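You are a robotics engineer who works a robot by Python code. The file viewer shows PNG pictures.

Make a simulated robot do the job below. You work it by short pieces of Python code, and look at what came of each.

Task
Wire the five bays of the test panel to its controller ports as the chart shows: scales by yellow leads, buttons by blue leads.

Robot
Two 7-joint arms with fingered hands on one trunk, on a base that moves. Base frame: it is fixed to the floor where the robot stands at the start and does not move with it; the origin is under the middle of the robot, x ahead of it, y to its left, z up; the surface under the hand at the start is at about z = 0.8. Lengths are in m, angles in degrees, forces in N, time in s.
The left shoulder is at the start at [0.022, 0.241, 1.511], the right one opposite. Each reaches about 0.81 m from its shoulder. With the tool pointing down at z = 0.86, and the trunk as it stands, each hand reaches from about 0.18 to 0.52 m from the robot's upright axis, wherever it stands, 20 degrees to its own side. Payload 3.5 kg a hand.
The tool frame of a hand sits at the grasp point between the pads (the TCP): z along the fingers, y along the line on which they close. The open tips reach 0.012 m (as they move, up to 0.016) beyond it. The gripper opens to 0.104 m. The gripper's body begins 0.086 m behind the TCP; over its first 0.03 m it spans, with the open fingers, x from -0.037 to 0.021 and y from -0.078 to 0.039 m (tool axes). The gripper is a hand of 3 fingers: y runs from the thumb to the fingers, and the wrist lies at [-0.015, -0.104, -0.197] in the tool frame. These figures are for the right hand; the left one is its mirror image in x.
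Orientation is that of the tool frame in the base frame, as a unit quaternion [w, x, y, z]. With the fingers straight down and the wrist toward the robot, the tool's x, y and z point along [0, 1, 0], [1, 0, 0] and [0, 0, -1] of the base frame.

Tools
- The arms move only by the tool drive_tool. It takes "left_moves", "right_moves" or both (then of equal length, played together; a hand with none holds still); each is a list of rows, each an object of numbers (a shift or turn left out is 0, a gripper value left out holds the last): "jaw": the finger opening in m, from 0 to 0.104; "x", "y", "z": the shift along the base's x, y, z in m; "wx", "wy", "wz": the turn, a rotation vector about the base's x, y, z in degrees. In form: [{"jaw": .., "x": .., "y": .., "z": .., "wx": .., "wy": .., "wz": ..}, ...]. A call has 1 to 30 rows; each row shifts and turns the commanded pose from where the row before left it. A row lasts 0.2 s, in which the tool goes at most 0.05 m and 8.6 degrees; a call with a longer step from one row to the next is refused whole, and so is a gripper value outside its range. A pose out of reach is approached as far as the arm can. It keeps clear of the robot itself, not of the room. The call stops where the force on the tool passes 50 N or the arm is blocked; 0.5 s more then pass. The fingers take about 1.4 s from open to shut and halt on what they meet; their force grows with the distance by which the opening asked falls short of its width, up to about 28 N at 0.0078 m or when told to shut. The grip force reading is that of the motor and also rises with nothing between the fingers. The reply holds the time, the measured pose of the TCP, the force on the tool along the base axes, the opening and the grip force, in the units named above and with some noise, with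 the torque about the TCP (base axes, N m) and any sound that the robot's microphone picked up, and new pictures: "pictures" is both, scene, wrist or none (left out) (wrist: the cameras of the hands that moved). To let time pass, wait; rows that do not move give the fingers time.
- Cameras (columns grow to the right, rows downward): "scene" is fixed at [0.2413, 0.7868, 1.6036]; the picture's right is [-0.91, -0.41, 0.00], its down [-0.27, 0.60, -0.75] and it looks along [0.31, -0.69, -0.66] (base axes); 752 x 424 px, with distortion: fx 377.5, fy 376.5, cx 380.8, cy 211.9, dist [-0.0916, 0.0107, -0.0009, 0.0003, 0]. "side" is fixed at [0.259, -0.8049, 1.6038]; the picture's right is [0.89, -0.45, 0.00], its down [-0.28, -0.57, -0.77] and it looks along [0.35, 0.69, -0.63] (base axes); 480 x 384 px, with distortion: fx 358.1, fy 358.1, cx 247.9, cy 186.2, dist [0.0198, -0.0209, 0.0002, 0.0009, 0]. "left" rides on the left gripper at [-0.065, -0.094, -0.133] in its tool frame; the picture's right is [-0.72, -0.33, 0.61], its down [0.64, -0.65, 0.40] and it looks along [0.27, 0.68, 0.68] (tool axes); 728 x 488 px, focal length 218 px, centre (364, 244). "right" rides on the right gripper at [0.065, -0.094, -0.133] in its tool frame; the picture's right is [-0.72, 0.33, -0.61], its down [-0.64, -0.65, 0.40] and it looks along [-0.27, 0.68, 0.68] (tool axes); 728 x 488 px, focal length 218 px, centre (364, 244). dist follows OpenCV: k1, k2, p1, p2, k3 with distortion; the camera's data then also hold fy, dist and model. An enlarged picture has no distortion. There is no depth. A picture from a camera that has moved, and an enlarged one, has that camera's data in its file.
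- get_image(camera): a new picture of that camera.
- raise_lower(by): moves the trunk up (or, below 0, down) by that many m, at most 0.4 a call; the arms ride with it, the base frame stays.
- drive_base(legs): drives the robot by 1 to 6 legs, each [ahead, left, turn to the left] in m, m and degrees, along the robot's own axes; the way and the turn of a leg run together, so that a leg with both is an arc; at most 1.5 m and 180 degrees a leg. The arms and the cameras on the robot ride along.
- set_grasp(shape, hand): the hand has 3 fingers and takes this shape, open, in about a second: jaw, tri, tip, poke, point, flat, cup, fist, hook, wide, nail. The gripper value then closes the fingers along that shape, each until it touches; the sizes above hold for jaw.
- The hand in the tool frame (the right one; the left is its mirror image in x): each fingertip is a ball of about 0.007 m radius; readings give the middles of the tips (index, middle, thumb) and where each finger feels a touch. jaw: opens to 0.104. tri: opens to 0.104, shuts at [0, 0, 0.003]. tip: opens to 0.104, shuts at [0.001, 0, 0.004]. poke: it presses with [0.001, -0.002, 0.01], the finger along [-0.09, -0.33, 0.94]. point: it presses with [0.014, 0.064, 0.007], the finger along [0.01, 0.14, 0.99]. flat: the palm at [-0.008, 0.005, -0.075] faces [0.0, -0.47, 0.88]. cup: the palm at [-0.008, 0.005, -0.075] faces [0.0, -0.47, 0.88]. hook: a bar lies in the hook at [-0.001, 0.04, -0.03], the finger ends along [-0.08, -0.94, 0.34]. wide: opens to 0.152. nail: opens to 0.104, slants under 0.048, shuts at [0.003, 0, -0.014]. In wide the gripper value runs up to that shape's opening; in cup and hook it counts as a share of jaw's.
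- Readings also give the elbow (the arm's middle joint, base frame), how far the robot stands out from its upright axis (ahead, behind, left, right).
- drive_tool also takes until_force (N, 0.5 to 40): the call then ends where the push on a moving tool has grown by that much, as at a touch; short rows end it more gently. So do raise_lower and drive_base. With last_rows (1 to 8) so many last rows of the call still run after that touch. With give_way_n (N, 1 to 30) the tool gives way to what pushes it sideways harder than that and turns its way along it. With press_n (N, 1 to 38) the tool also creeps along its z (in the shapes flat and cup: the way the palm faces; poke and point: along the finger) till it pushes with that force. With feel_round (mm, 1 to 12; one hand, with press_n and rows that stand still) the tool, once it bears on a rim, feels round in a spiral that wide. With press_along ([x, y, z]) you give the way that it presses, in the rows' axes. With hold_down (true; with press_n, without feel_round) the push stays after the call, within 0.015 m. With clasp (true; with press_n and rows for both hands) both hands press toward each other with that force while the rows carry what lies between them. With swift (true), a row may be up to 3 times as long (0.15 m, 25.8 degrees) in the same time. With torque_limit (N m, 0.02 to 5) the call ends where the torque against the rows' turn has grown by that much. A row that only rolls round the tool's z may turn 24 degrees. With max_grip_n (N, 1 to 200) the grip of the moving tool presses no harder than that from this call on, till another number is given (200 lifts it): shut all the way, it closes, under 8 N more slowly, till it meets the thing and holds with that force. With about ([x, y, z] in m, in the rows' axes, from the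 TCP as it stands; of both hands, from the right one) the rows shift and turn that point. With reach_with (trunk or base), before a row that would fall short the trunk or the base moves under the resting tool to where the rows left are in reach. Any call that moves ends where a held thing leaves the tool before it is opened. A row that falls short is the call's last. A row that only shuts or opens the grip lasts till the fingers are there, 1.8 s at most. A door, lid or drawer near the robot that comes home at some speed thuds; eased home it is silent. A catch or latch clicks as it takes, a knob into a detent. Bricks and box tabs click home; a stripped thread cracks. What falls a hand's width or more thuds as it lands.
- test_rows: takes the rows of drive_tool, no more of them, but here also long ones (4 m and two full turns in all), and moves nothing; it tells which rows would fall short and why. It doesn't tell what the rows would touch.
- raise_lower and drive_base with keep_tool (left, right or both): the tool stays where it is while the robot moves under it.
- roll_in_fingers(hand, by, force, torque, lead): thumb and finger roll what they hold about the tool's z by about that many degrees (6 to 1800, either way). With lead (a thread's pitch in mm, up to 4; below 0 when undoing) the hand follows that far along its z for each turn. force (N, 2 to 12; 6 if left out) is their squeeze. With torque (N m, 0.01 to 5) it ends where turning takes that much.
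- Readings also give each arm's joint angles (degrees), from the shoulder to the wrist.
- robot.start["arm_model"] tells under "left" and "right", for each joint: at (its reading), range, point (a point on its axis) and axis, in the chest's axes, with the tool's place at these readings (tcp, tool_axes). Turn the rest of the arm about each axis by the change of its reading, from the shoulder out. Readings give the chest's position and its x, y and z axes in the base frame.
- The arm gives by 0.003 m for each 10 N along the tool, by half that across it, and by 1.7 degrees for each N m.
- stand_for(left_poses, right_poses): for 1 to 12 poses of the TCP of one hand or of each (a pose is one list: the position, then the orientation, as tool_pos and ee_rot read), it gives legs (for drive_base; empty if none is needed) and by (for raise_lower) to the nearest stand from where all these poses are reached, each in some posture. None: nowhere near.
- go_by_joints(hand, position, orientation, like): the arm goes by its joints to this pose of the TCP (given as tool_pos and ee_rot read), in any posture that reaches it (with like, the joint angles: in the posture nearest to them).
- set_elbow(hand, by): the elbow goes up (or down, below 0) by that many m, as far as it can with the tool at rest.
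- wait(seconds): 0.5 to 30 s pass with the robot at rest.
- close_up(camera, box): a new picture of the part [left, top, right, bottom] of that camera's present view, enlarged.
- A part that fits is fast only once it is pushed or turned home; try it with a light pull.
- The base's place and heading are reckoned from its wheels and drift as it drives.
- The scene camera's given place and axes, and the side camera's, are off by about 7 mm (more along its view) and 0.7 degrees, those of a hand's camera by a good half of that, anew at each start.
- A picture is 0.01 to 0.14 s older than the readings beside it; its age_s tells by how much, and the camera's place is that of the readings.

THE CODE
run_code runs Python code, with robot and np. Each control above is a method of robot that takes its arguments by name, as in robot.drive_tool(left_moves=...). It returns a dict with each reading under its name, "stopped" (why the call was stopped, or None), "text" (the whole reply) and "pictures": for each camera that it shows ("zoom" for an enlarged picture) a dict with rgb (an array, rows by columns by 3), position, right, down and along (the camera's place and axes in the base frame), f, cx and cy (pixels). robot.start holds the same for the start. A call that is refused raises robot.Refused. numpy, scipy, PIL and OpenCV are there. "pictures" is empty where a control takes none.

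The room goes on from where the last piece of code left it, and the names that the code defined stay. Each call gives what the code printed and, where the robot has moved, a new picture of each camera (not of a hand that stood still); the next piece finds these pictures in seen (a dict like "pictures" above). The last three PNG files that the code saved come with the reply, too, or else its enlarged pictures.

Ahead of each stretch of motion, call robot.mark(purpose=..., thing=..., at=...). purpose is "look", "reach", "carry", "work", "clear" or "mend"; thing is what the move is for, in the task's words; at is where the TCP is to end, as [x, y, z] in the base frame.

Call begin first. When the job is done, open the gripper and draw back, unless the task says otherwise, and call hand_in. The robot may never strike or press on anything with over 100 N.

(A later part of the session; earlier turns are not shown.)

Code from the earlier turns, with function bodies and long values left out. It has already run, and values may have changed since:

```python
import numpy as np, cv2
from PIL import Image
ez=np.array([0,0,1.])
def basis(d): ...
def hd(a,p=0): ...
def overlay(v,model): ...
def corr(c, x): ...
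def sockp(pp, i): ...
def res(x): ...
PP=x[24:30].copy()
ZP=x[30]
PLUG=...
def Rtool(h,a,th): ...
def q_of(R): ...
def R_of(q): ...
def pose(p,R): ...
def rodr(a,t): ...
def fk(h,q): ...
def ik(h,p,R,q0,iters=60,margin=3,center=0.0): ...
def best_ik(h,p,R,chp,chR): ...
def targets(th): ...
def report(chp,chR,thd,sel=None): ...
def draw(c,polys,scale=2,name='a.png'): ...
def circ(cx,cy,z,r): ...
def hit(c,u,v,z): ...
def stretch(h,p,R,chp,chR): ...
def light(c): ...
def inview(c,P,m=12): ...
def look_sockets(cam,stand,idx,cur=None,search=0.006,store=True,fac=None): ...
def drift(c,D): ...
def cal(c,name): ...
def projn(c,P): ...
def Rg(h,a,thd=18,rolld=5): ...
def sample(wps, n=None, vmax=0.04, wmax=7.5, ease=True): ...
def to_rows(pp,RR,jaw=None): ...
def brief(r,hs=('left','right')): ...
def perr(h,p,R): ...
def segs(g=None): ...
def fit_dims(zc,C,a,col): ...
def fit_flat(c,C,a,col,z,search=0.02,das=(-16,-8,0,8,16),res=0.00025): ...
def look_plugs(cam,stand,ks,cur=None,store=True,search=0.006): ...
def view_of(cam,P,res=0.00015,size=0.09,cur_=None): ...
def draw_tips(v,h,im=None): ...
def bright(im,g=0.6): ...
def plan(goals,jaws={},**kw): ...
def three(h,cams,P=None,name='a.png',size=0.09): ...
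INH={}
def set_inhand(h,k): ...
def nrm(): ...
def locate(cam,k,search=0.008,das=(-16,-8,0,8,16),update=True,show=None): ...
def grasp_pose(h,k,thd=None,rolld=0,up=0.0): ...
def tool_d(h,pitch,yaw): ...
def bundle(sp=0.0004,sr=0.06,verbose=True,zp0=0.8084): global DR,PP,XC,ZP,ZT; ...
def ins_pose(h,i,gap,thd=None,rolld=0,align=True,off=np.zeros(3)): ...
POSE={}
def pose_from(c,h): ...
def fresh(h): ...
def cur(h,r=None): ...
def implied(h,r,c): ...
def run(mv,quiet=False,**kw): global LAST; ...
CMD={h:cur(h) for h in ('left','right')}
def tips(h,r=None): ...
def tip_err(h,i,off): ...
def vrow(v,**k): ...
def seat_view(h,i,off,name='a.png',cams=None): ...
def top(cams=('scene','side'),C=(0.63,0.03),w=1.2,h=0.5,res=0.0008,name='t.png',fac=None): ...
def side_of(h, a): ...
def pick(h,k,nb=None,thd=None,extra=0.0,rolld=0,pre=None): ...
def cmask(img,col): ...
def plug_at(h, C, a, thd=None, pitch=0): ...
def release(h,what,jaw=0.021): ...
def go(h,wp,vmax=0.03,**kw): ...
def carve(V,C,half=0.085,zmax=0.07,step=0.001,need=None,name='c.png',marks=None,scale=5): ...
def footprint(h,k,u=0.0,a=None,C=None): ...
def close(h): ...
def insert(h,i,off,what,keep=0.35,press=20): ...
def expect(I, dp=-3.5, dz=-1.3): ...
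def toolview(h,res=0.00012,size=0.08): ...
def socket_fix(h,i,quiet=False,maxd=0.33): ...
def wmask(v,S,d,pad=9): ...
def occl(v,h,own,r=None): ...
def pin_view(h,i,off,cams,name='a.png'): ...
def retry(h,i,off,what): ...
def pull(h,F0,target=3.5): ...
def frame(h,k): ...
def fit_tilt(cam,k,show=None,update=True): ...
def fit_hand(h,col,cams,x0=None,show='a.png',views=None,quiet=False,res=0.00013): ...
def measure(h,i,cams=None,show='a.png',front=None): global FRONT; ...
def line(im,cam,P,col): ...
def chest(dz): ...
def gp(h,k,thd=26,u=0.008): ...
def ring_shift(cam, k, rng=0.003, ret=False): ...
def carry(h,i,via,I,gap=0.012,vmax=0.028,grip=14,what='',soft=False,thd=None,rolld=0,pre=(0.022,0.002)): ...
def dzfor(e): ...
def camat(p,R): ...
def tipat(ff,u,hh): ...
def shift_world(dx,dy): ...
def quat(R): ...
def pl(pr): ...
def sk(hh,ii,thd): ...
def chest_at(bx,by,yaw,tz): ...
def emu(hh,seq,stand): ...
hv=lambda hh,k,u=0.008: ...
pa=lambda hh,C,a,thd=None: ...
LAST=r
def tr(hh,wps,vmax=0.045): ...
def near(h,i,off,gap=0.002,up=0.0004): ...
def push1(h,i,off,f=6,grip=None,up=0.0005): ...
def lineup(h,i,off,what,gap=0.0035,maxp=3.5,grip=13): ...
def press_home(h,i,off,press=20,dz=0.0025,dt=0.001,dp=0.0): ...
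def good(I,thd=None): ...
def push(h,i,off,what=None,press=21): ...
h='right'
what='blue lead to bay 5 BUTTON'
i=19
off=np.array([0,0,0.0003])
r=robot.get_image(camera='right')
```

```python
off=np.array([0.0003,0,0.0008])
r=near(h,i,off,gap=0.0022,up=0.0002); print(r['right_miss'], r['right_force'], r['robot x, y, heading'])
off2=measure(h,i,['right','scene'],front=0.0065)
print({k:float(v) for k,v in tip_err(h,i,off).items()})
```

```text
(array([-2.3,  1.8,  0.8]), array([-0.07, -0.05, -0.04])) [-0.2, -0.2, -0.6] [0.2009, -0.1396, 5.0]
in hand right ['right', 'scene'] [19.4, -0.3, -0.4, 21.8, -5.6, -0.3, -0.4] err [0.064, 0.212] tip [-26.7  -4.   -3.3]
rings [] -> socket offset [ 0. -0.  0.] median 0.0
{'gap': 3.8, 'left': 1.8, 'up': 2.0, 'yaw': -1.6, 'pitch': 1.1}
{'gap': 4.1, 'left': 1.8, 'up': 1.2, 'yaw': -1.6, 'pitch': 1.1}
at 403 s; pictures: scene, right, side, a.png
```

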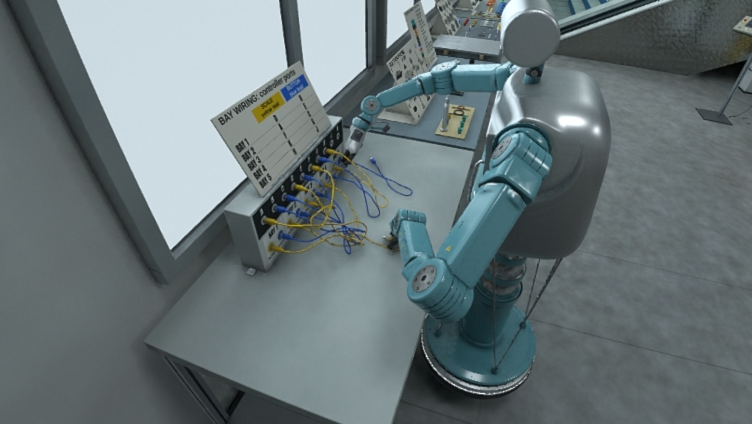

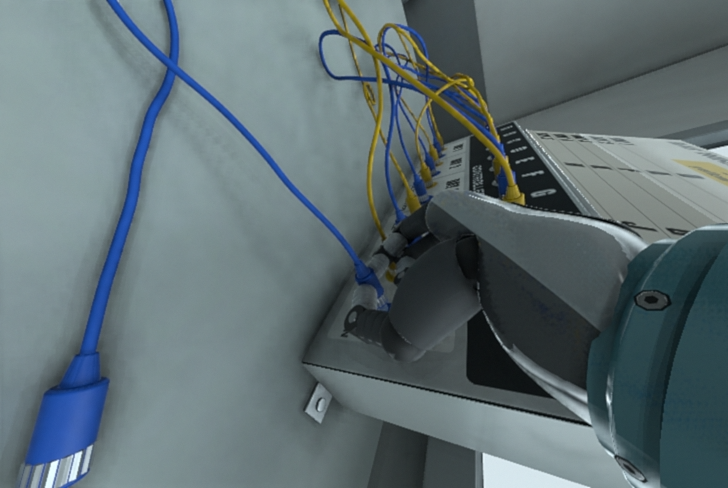

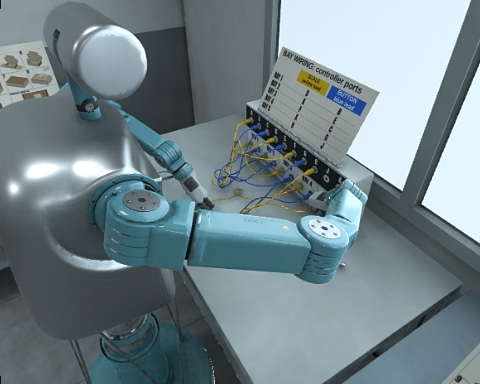

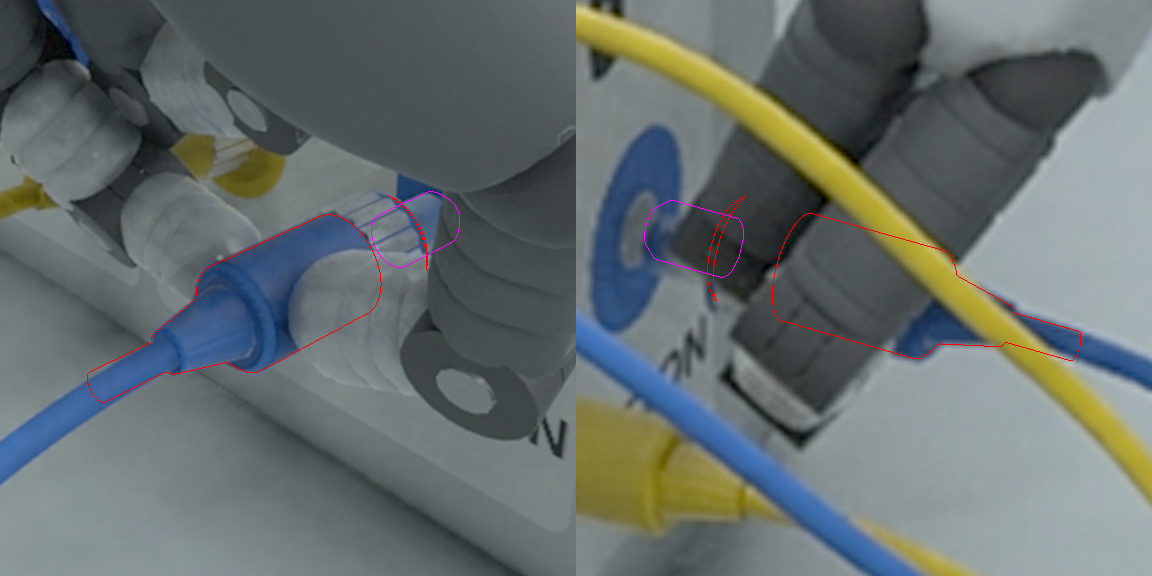

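```python
r=near(h,i,off,gap=0.002,up=0.0001); print(r['right_miss'], r['right_force'])
e=tip_err(h,i,off); print({k:float(v) for k,v in e.items()})
if abs(e['left'])<1.0 and abs(e['up'])<1.0:
    ok=push(h,i,off); print(ok)
seat_view(h,i,off,'a.png',['right','scene'])
```

```text
(array([ 1.5, -1.7,  0.9]), array([0.01, 0.1 , 0.03])) [-0.3, 0.6, -0.2]
{'gap': 0.6, 'left': -1.8, 'up': 1.0, 'yaw': -1.6, 'pitch': 1.0}
at 403 s; pictures: scene, side, a.png
```

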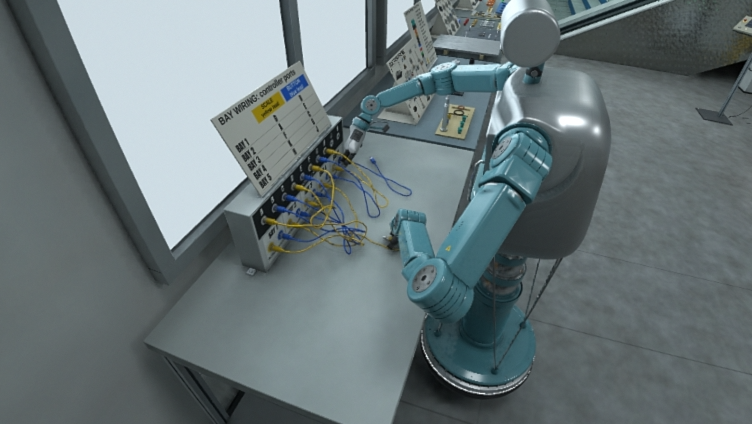

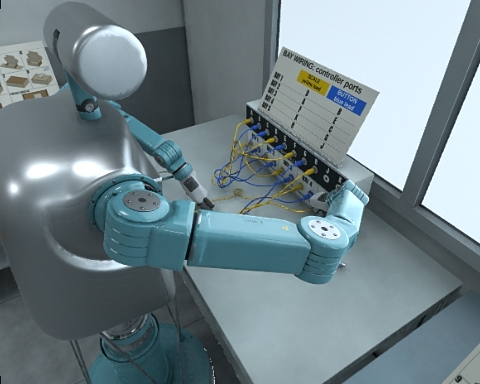

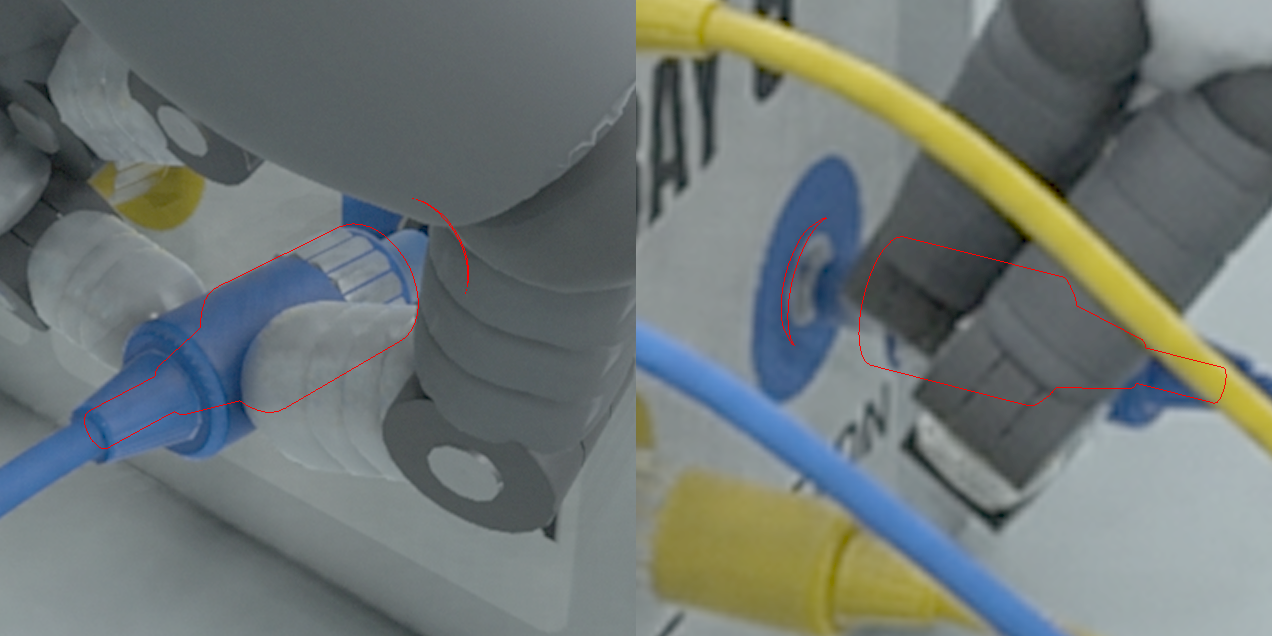

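```python
r=robot.wait(seconds=0.6); LAST=r; POSE.clear(); fresh('right'); CMD['right']=cur('right')
print(np.round(cur('right')[0],4), r['right_force'], r['right_joint angles'], r['chest position'], r['robot x, y, heading'], {k:float(v) for k,v in tip_err(h,i,off).items()})
```

```text
[ 0.8268 -0.2134  0.8492] [-0.1, -0.2, -0.8] [80.2, 30.5, -92.8, 65.1, 113.7, -39.7, -84.4] [0.2495, -0.1362, 1.2064] [0.2009, -0.1396, 5.0] {'gap': 0.7, 'left': -1.5, 'up': 1.1, 'yaw': -1.5, 'pitch': 1.0}
at 404 s; pictures: scene, side
```

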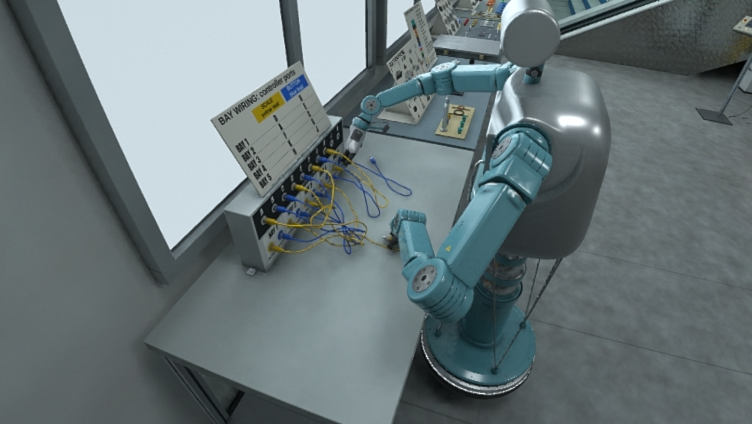

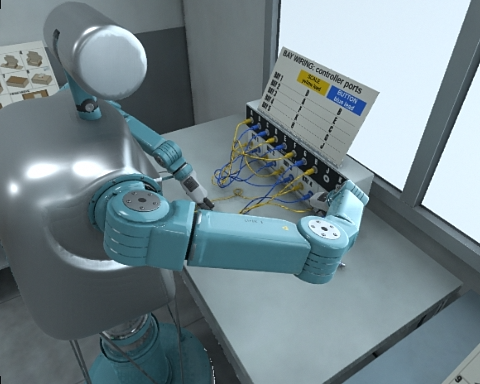

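```python
n=nrm(); l=np.cross(ez,n)
rows=[vrow(0.0007*l-0.0005*ez+0.0007*n),vrow(0.0007*l-0.0004*ez+0.0008*n)]+[vrow(0.002*n)]*7
r=run({h+'_moves':rows},until_force=6); e=tip_err(h,i,off); print({k:float(v) for k,v in e.items()})
if e['gap']<-4.0:
    dp=float(np.clip(25-INH[h]['x'][3]-e['pitch'],0,7)); dz=float(np.clip(0.6-0.5*e['up']+0.45*e['pitch'],-0.5,3))*0.001
    ok=press_home(h,i,off,press=21,dz=dz,dt=0.0018,dp=dp); print(ok)
seat_view(h,i,off,'a.png',['right','scene'])
```

```text
right at [ 0.8337 -0.2108  0.8463] miss [-8.5 -0.1 -2. ] [-0.06  0.   -0.14] F [-2.4, -1.8, -0.3] w 0.0089 gf 11.8 touch [[0.0017, 0.0054, -0.0122], None, [0.0035, -0.009, -0.014]] elbow z 1.1202 q [80, 28, -93, 61, 116, -40, -87]
  > stopped in row 8 (right hand): the force on the tool changed by as much as was asked; the commanded pose now lies on the row's line, as far along as the tool got
{'gap': -6.4, 'left': 0.5, 'up': -1.9, 'yaw': -1.7, 'pitch': 1.0}
right at [ 0.8412 -0.2106  0.8473] miss [ 6.9  2.  -1.3] [-0.07  0.13  0.74] F [-14.97, -1.54, -3.68] w 0.0086 gf 23.4 touch [[0.0032, 0.0045, -0.0122], None, [0.005, -0.0079, -0.0144]] elbow z 1.1189 q [79, 27, -91, 58, 116, -40, -90]
  > heard: snap
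[-16.5, -2.2, -2.5] [0.08, -0.16, -0.02] {'gap': -13.4, 'left': 0.4, 'up': -0.0, 'yaw': -0.9, 'pitch': 3.1}
pull 0.1 w 0.0069
pull 3.0 w 0.0069
True
at 410 s; pictures: scene, right, side, a.png
```

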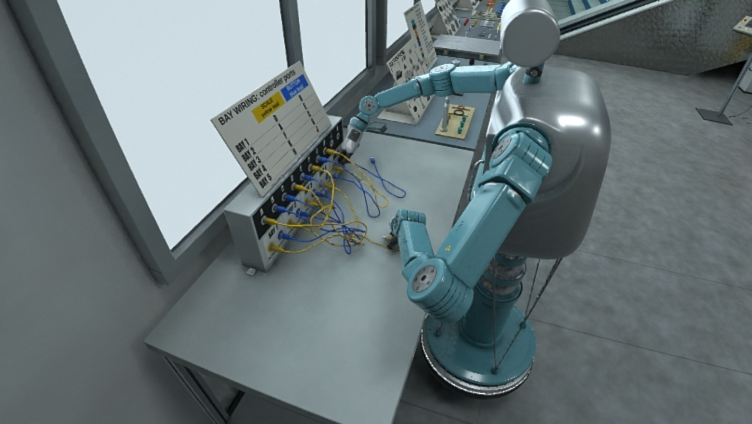

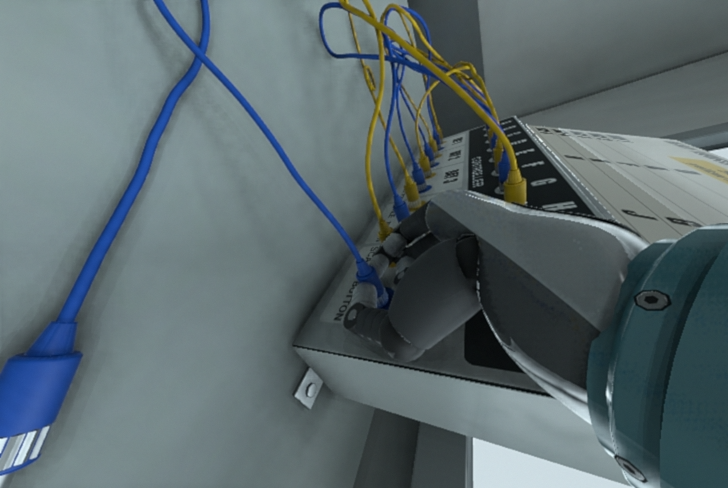

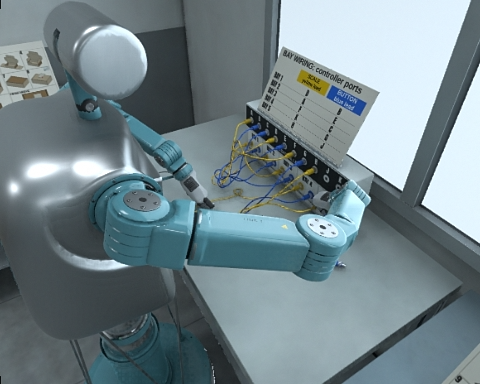

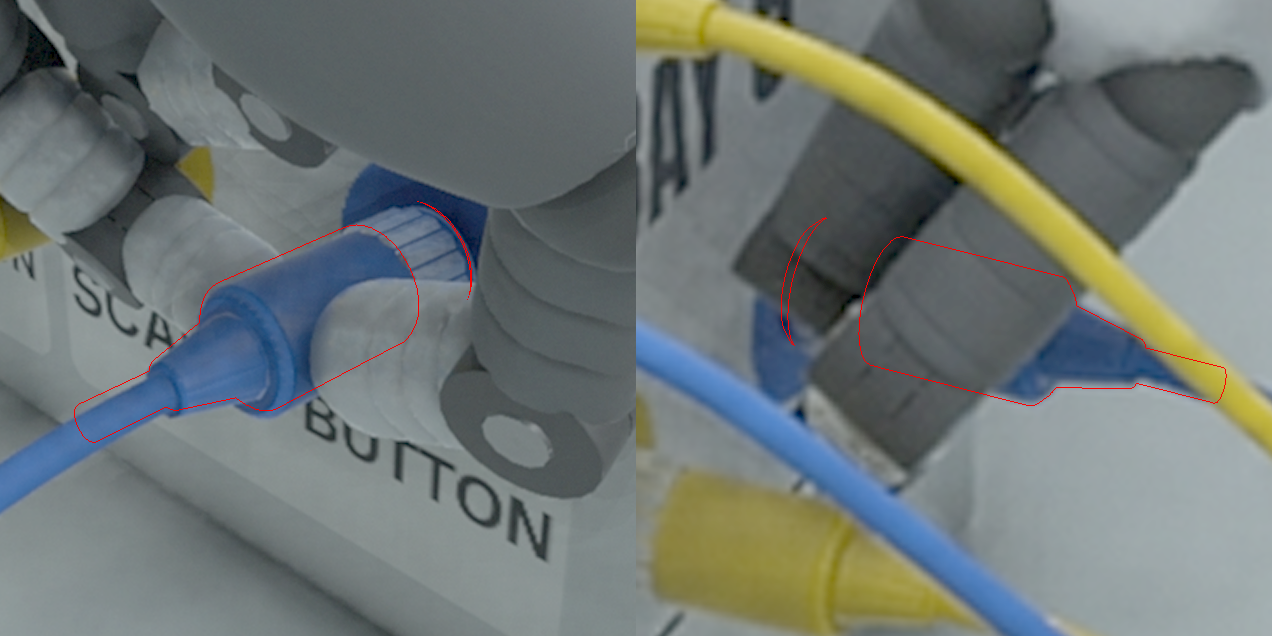

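```python
c=fresh('right'); cc=cal(c,'right')
def hit(cc,u,v,z):
    d=cc['along']+(u-cc['cx'])/cc['f']*cc['right']+(v-cc['cy'])/cc['f']*cc['down']; t=(z-cc['position'][2])/d[2]; return cc['position']+t*d
A=hit(cc,43,358,ZP); B=hit(cc,14,435,ZP); print(A,B,np.degrees(np.arctan2(*(B-A)[[1,0]])))
PLUG['9a']['C']=(A+B)/2+0.003*(B-A)/np.linalg.norm(B-A); PLUG['9a']['a']=np.arctan2(*(B-A)[[1,0]])
ims=[]
for cam in ('scene','side'):
    try:
        f,im=locate(cam,'9a',search=0.008,update=False); ims.append(cv2.resize(im,(600,600)))
    except Exception as e: print(cam,e)
Image.fromarray(np.hstack(ims)).save('a.png')
top(('scene',),C=(0.66,-0.2),w=0.75,h=0.5,res=0.0006,name='t.png')
```

```text
[ 0.76691707 -0.32726399  0.80841547] [ 0.7818124  -0.34250738  0.80841547] -45.661655550809186
9a scene C [ 0.7767 -0.337   0.8084] moved [0.2 0. ] a -50.1 err 0.06
9a side C [ 0.7775 -0.3379  0.8084] moved [ 1.  -0.8] a -54.7 err 0.54
at 410 s; pictures: a.png, t.png
```

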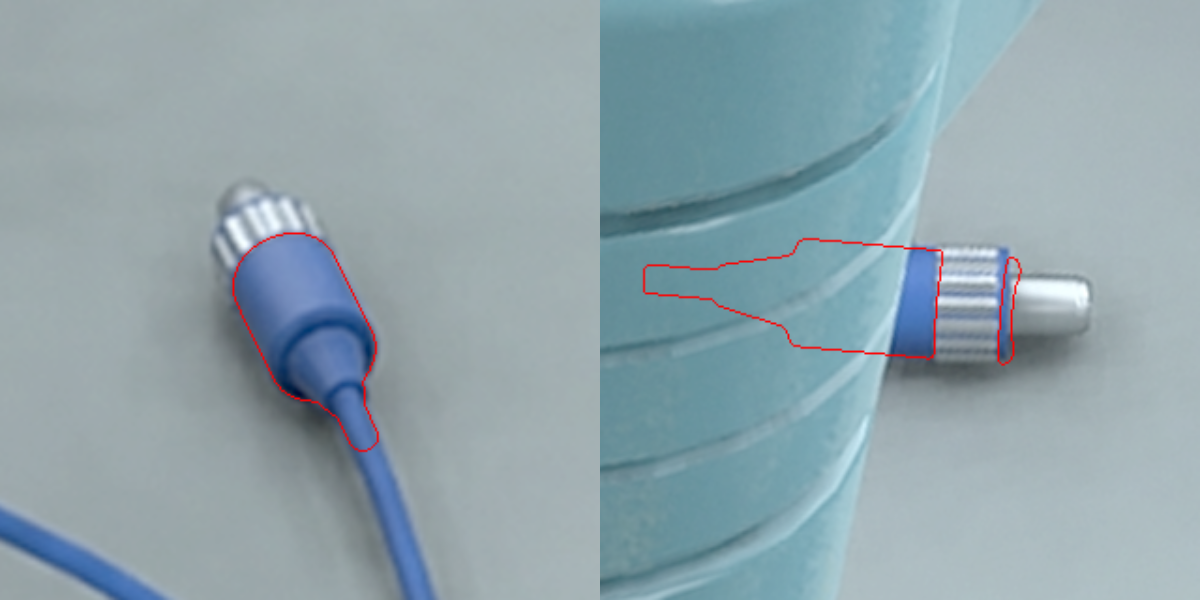

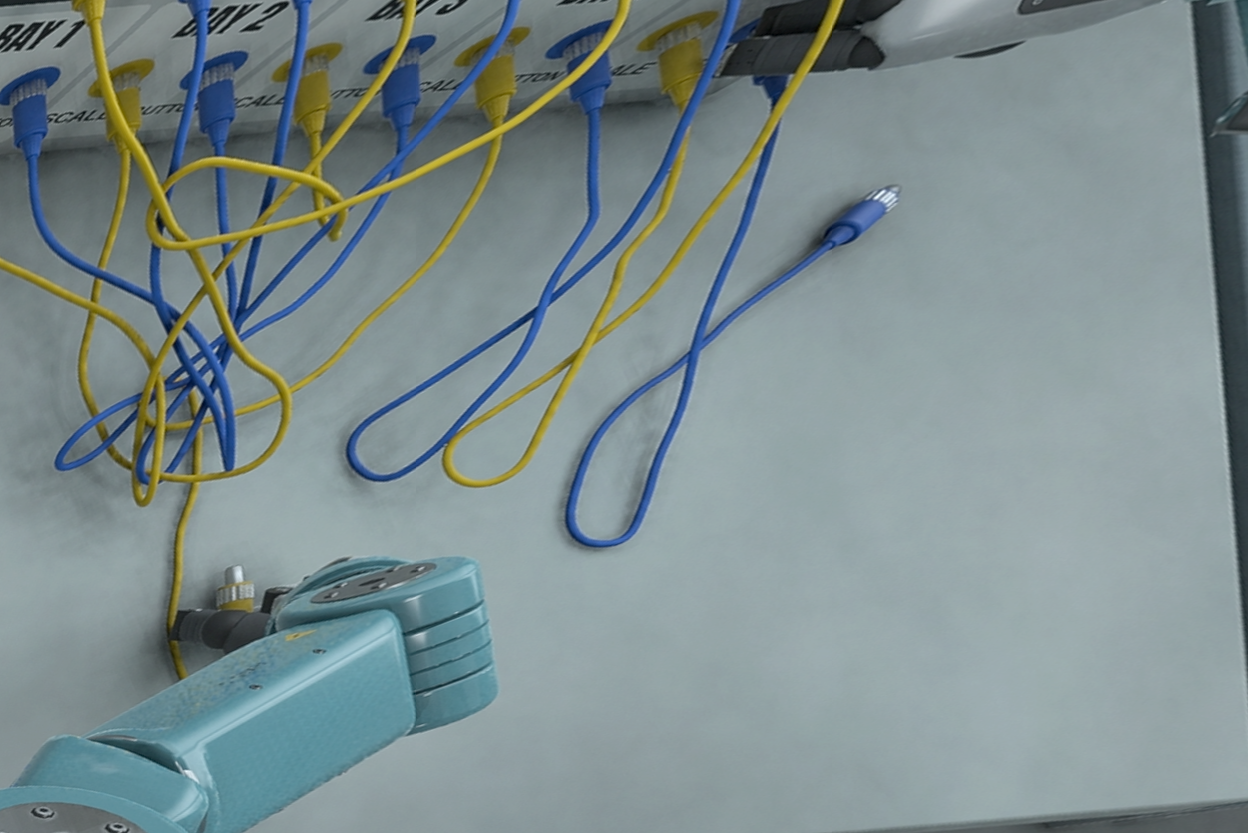

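```python
locate('scene','9a',search=0.004,das=(-6,0,6))
h='right'; p,R=CMD[h]; n=nrm(); l=np.cross(ez,n)
wp0=[(p-0.007*n+0.016*ez,R),(p-0.035*n+0.034*ez-0.016*l,R)]
for thd in (26,29):
    g=gp(h,'9a',thd,0) if False else grasp_pose(h,'9a',thd)
    print(thd,np.round(g[0],3),tr(h,wp0+[(g[0]+0.04*ez,g[1]),g]), '|', tr(h,wp0+[(g[0]+0.04*ez,g[1]),g,(g[0]+0.06*ez,g[1]),pa(h,np.array([0.775,-0.23,0.93]),-10,thd),sk(h,8,thd)]))
print(np.degrees(PP[3]), sockp(PP,8), sockp(PP,9))
```

```text
9a scene C [ 0.7767 -0.337   0.8084] moved [0.2 0. ] a -50.0 err 0.05
26 [ 0.779 -0.339  0.796] every row is in reach | every row is in reach
29 [ 0.779 -0.339  0.796] every row is in reach | every row is in reach
4.816808980156355 [ 0.84639536 -0.16050612  0.96069925] [ 0.85075957 -0.21229587  0.96069925]
at 410 s; pictures: scene, side, 2480_zoom.png
```

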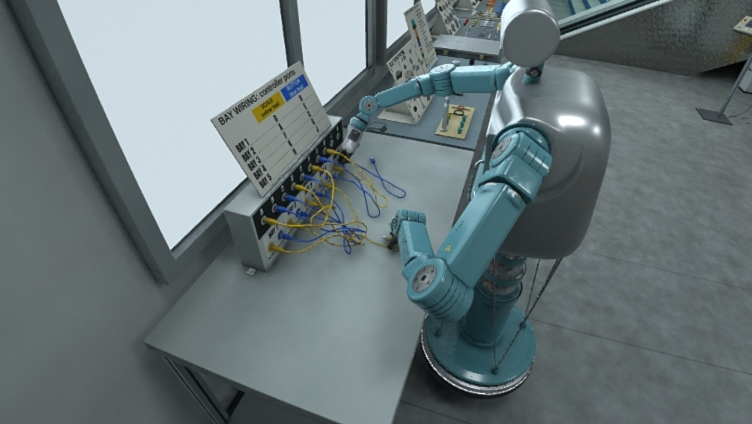

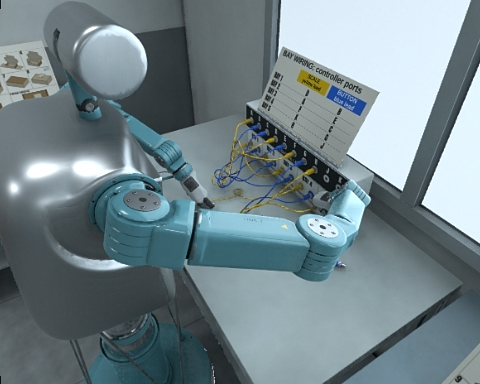

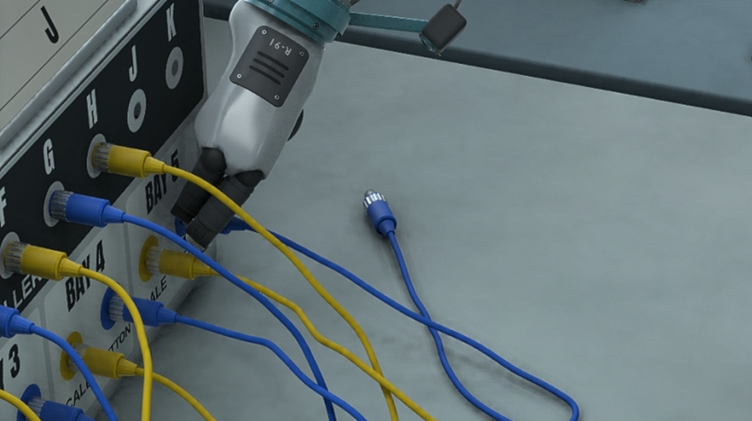

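```python
h='right'
release(h,'blue lead in bay 5 BUTTON',jaw=0.022); p,R=CMD[h]
wp0=[(p-0.007*n+0.016*ez,R),(p-0.035*n+0.032*ez-0.018*l,R)]
g=grasp_pose(h,'9a',29)
robot.mark(purpose='reach',thing='free plug of the blue lead of bay 5',at=g[0].tolist())
r=go(h,wp0+[(g[0]+0.04*ez,g[1])],vmax=0.03)
f,im=locate('right','9a',search=0.005,das=(-8,0,8),show='a.png')
```

```text
right at [ 0.776  -0.3395  0.8386] miss [-3.  -0.4  2.7] [ 0.25 -0.34 -0.04] F [0.3, 0.0, -0.6] w 0.0223 gf 0.0 touch None elbow z 1.1081 q [72, 49, -93, 104, 20, -54, 36]
9a right C [ 0.7782 -0.3366  0.8084] moved [1.5 0.4] a -49.6 err 0.05
at 415 s; pictures: scene, right, side, a.png
```

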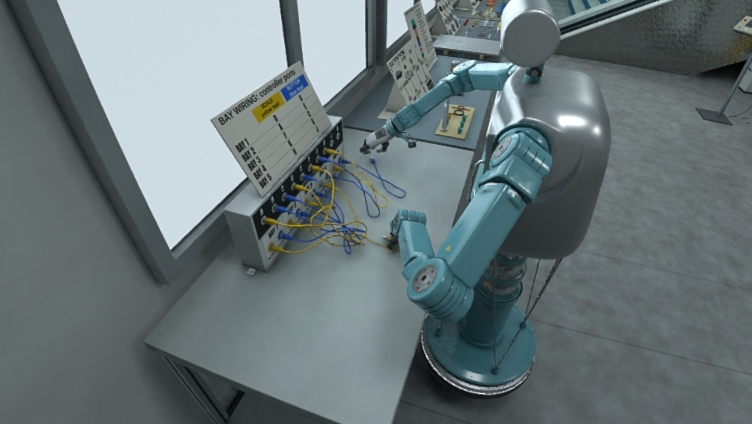

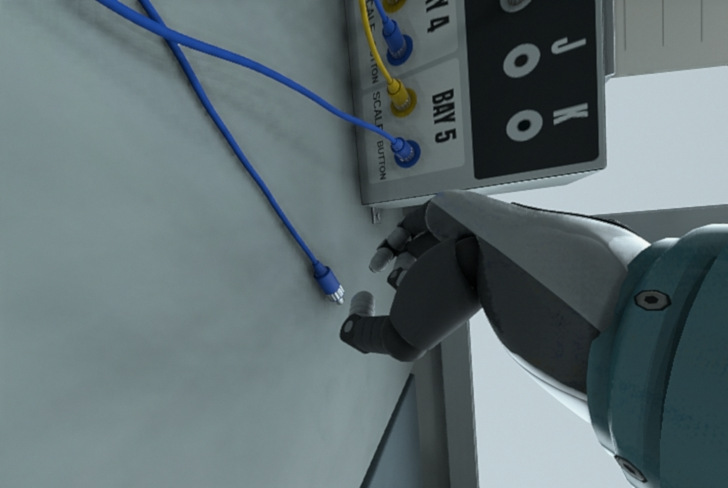

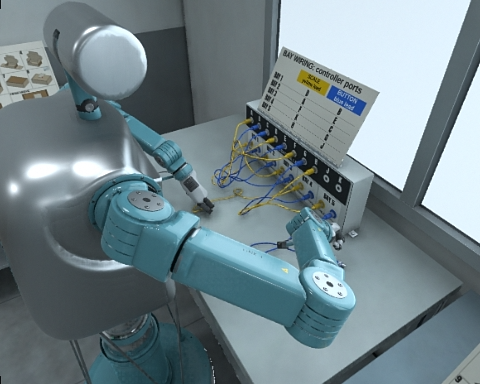

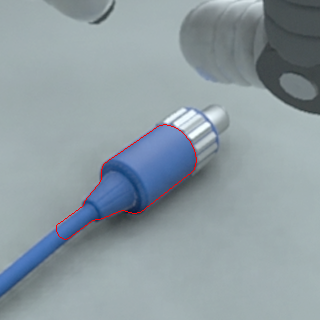

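```python
ok=pick(h,'9a',thd=29); print(ok)
FRONT=-0.001; I=fit_hand(h,'b',['right'],x0=np.array([19,0,0,29,0.]),show='a.png'); print(good(I,29))
```

```text
right at [ 0.7806 -0.3378  0.7966] miss [ 0.1  0.9 -1.4] [-0.01  0.05  0.25] F [0.0, -0.4, -0.5] w 0.0223 gf 0.0 touch None elbow z 1.0929 q [69, 46, -95, 97, 16, -49, 38]
right at [ 0.7804 -0.3385  0.7951] miss [-0.2 -0.7 -1.5] [-0.14  0.02 -0.1 ] F [0.54, 0.27, 1.95] w 0.0121 gf 3.6 touch [[0.0046, 0.0072, -0.0102], None, [0.0042, -0.0078, -0.014]] elbow z 1.0914 q [68, 46, -95, 97, 15, -49, 39]
tips over table [5.5 6.7]
True
in hand right ['right'] [18.8, 0.2, 0.9, 27.8, -4.6] err [0.122] tip [-25.5  -2.9  -1.8]
True
at 418 s; pictures: scene, right, side, a.png
```

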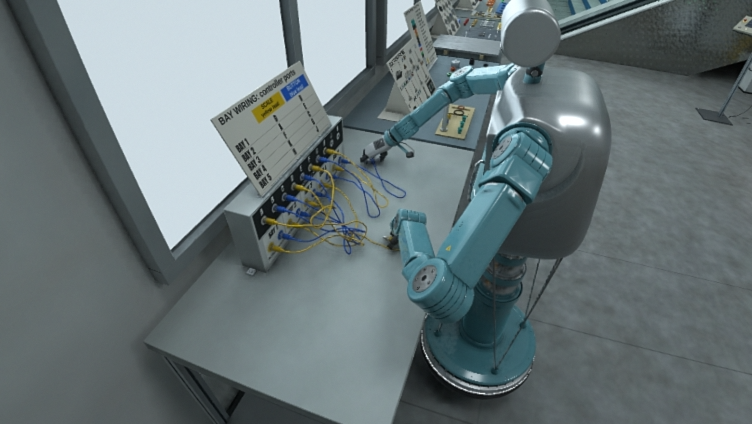

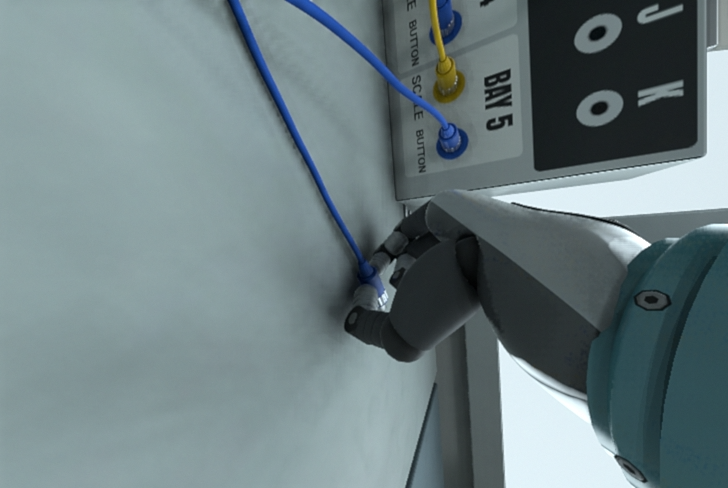

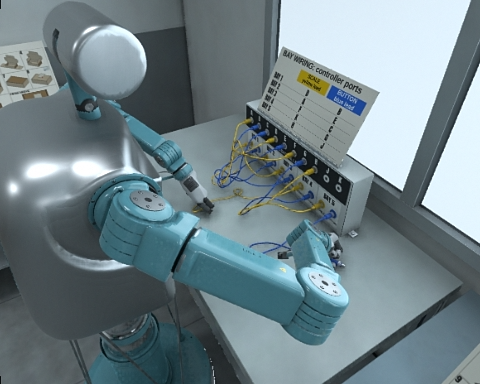

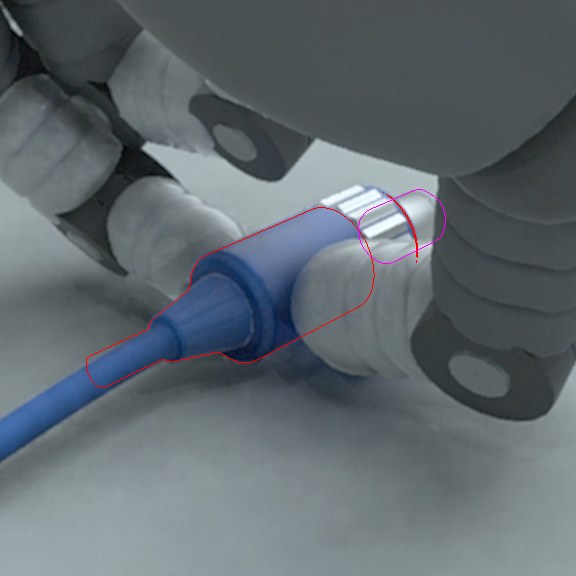

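```python
i=8; what='blue lead of bay 5 to port J'
via=[pa(h,np.array([0.776,-0.326,0.86]),-42,29),pa(h,np.array([0.778,-0.255,0.94]),-15,29),pa(h,np.array([0.787,-0.185,0.967]),2,29)]
r=carry(h,i,via,expect(I,dp=-7),what=what,grip=12,soft=True,pre=(0.016,0.004))
if r: off=measure(h,i,['right','scene']); print(r['right_miss'])
```

```text
right at [ 0.8121 -0.164   0.9487] miss [ 1.7 -1.5 -0.3] [-0.17 -0.02 -0.24] F [-0.5, 0.4, -0.2] w 0.0102 gf 5.1 touch [[0.0033, 0.0055, -0.0126], None, [0.0026, -0.008, -0.0151]] elbow z 1.1803 q [93, 28, -95, 74, 110, -44, -65]
in hand right ['right', 'scene'] [18.9, 0.3, 1.0, 20.5, -2.4, 0.1, 1.4] err [0.183, 0.093] tip [-27.1  -1.9  -5.3]
rings [('K', 48), ('y4', 30), ('b4', 37), ('y5', 37), ('b5', 37)] -> socket offset [ 1.46 -1.38  1.18] median 0.09
{'gap': 12.3, 'left': 0.8, 'up': 1.5, 'yaw': 2.0, 'pitch': 0.3}
(array([ 1.7, -1.5, -0.3]), array([-0.17, -0.02, -0.24]))
at 421 s; pictures: scene, right, side, a.png
```

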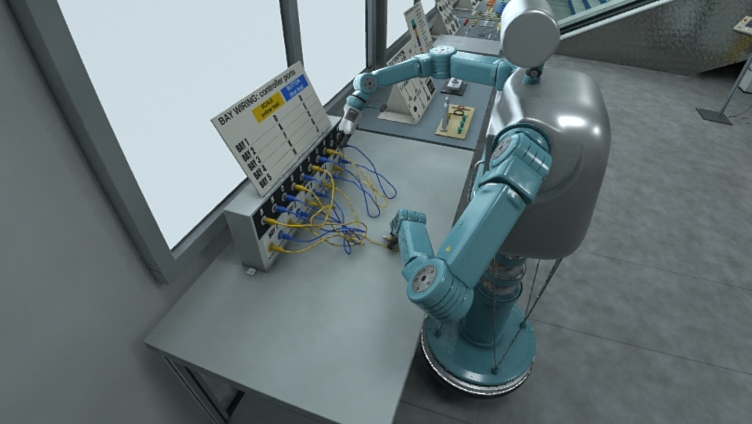

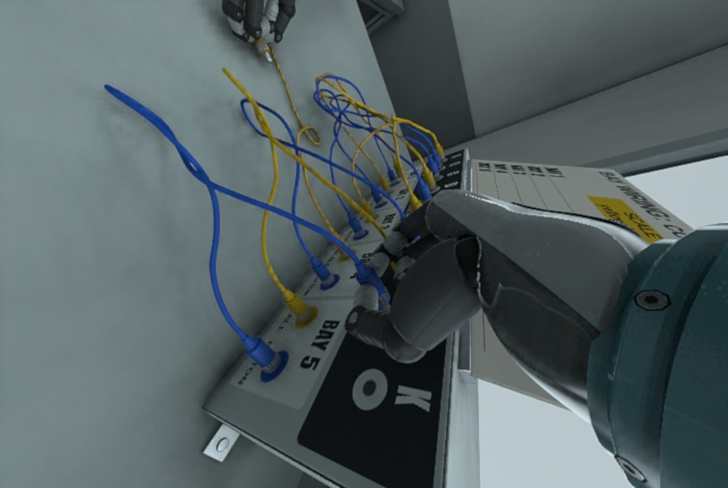

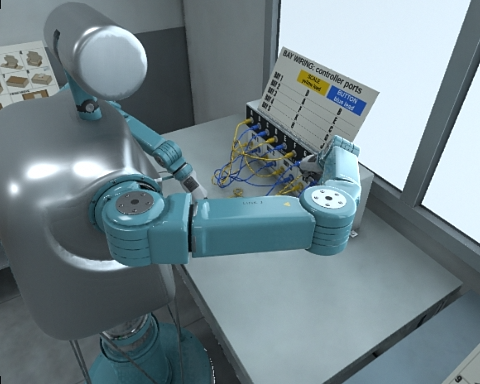

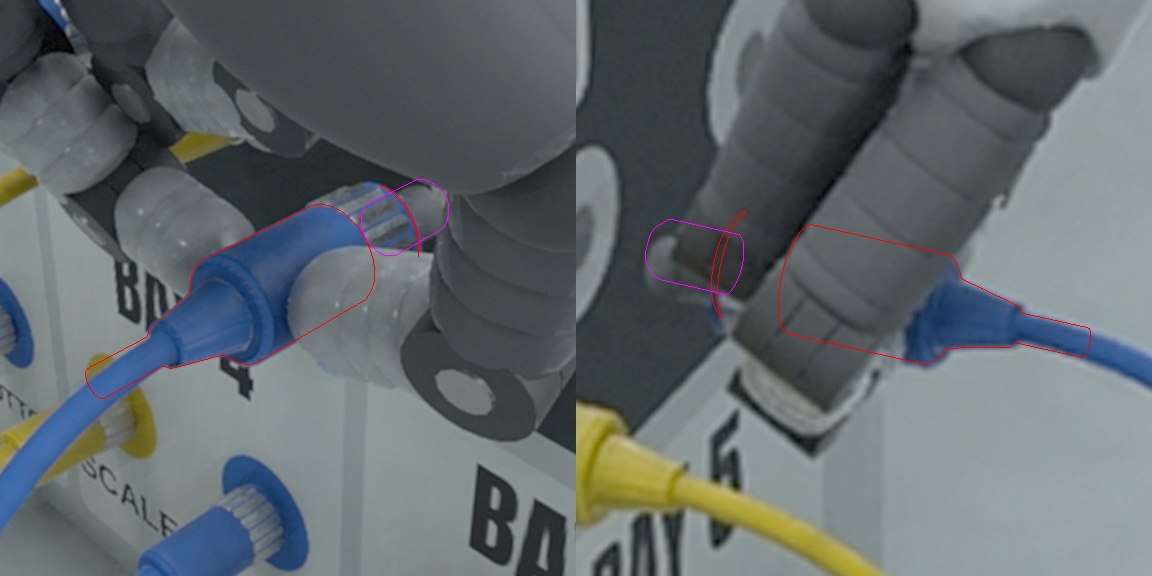

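```python
res_=[]
for fr in (-0.002,-0.005,0.003):
    FRONT=fr
    I2=fit_hand(h,'b',['right','scene'],x0=np.array([19,0.3,0.3,23.5,-3.5]),show='f%d.png'%len(res_)); res_.append(I2)
```

```text
in hand right ['right', 'scene'] [18.8, 0.2, 1.1, 20.8, -2.0, 0.0, 1.7] err [0.184, 0.083] tip [-27.   -1.7  -5.3]
in hand right ['right', 'scene'] [18.7, 0.1, 1.2, 21.0, -1.8, -0.2, 1.9] err [0.179, 0.078] tip [-26.9  -1.8  -5.3]
in hand right ['right', 'scene'] [18.8, 0.4, 0.9, 21.9, -0.6, 0.0, 1.9] err [0.168, 0.062] tip [-26.8  -0.8  -4.6]
at 421 s; pictures: f0.png, f1.png, f2.png
```

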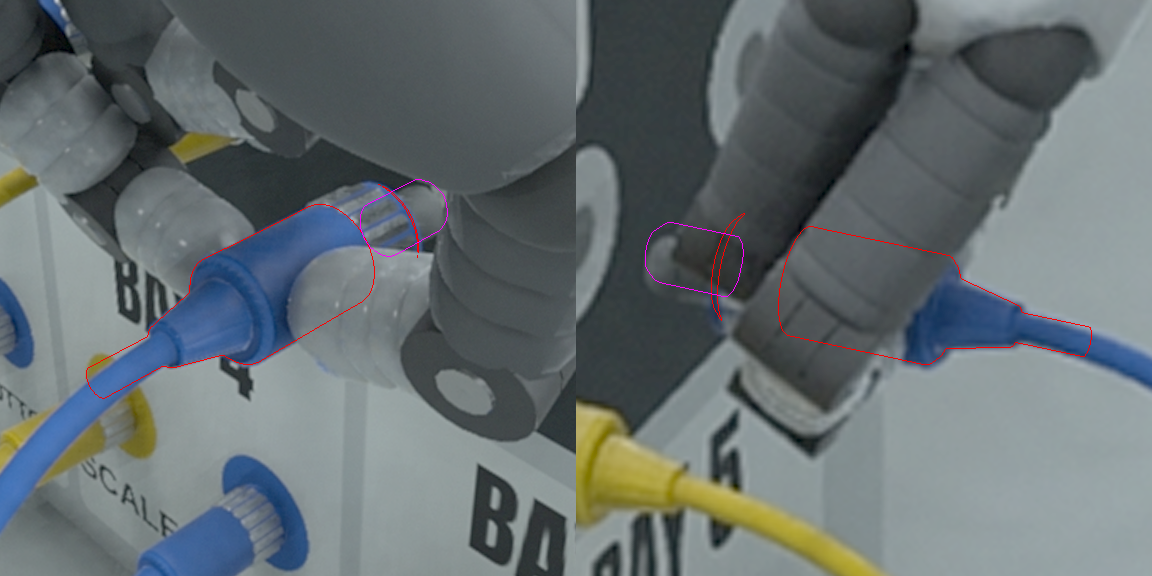

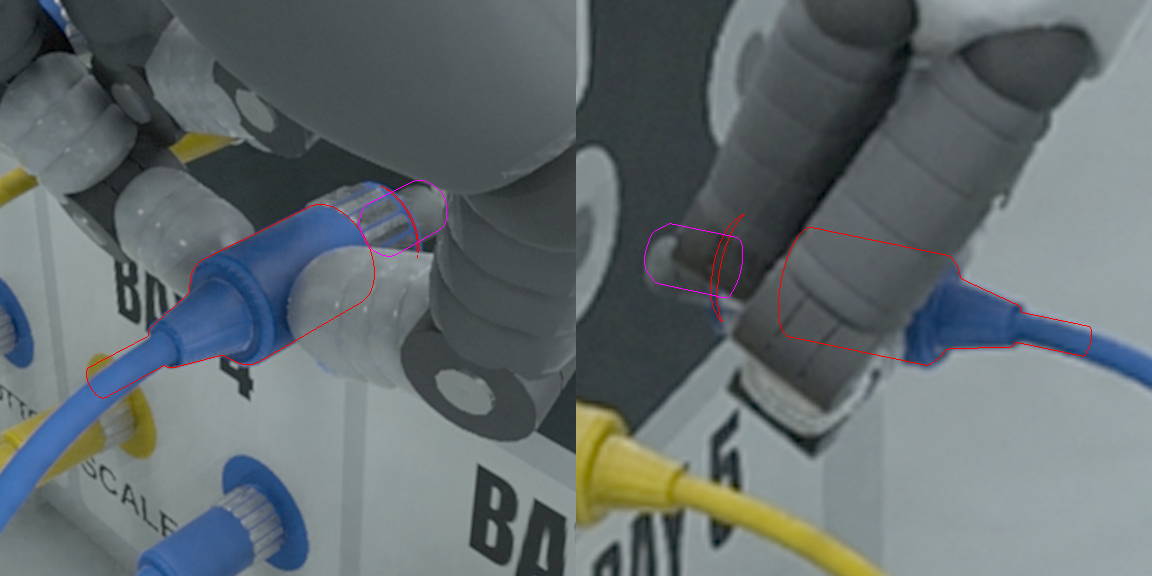

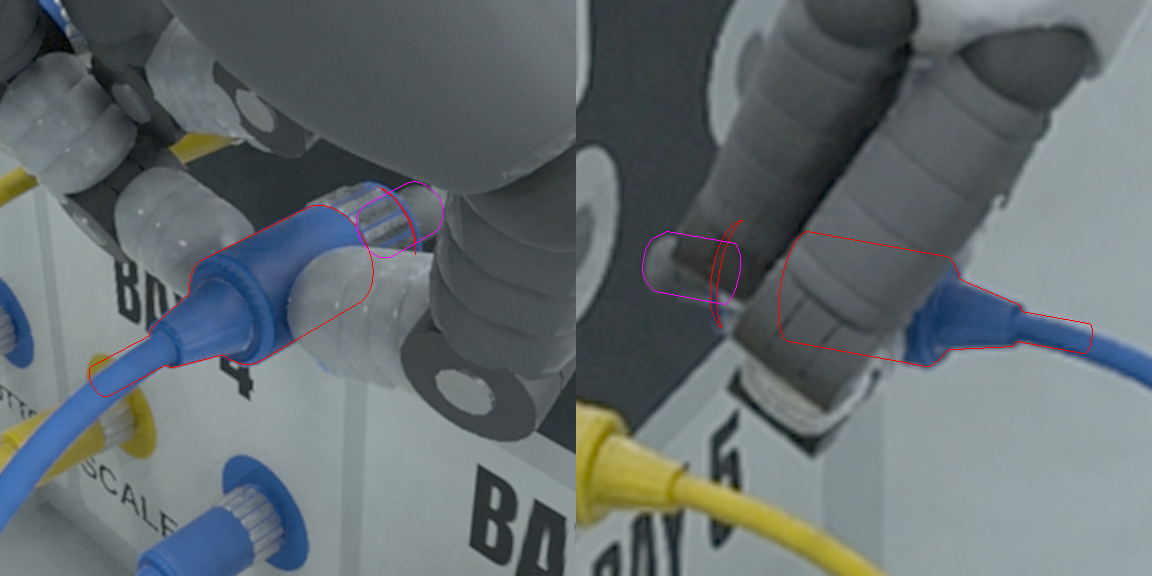

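```python
INH[h]=res_[2]
lineup(h,i,off,what,gap=0.004,grip=12)
off=measure(h,i,['right','scene'],front=0.003)
```

```text
lined up (array([ 0.2,  2.1, -1.1]), array([0.03, 0.07, 0.43])) w 0.0102 gf 5.5 F [-0.2, 0.2, 0.3]
in hand right ['right', 'scene'] [18.7, 0.2, 1.0, 22.0, -0.2, 0.5, 1.1] err [0.168, 0.066] tip [-26.7  -0.8  -4.7]
rings [('K', 48), ('y4', 32), ('b4', 37), ('y5', 37), ('b5', 37)] -> socket offset [ 1.33 -0.09  0.7 ] median 0.09
{'gap': 3.7, 'left': 1.0, 'up': -0.5, 'yaw': 0.9, 'pitch': -0.1}
at 423 s; pictures: scene, right, side, a.png
```

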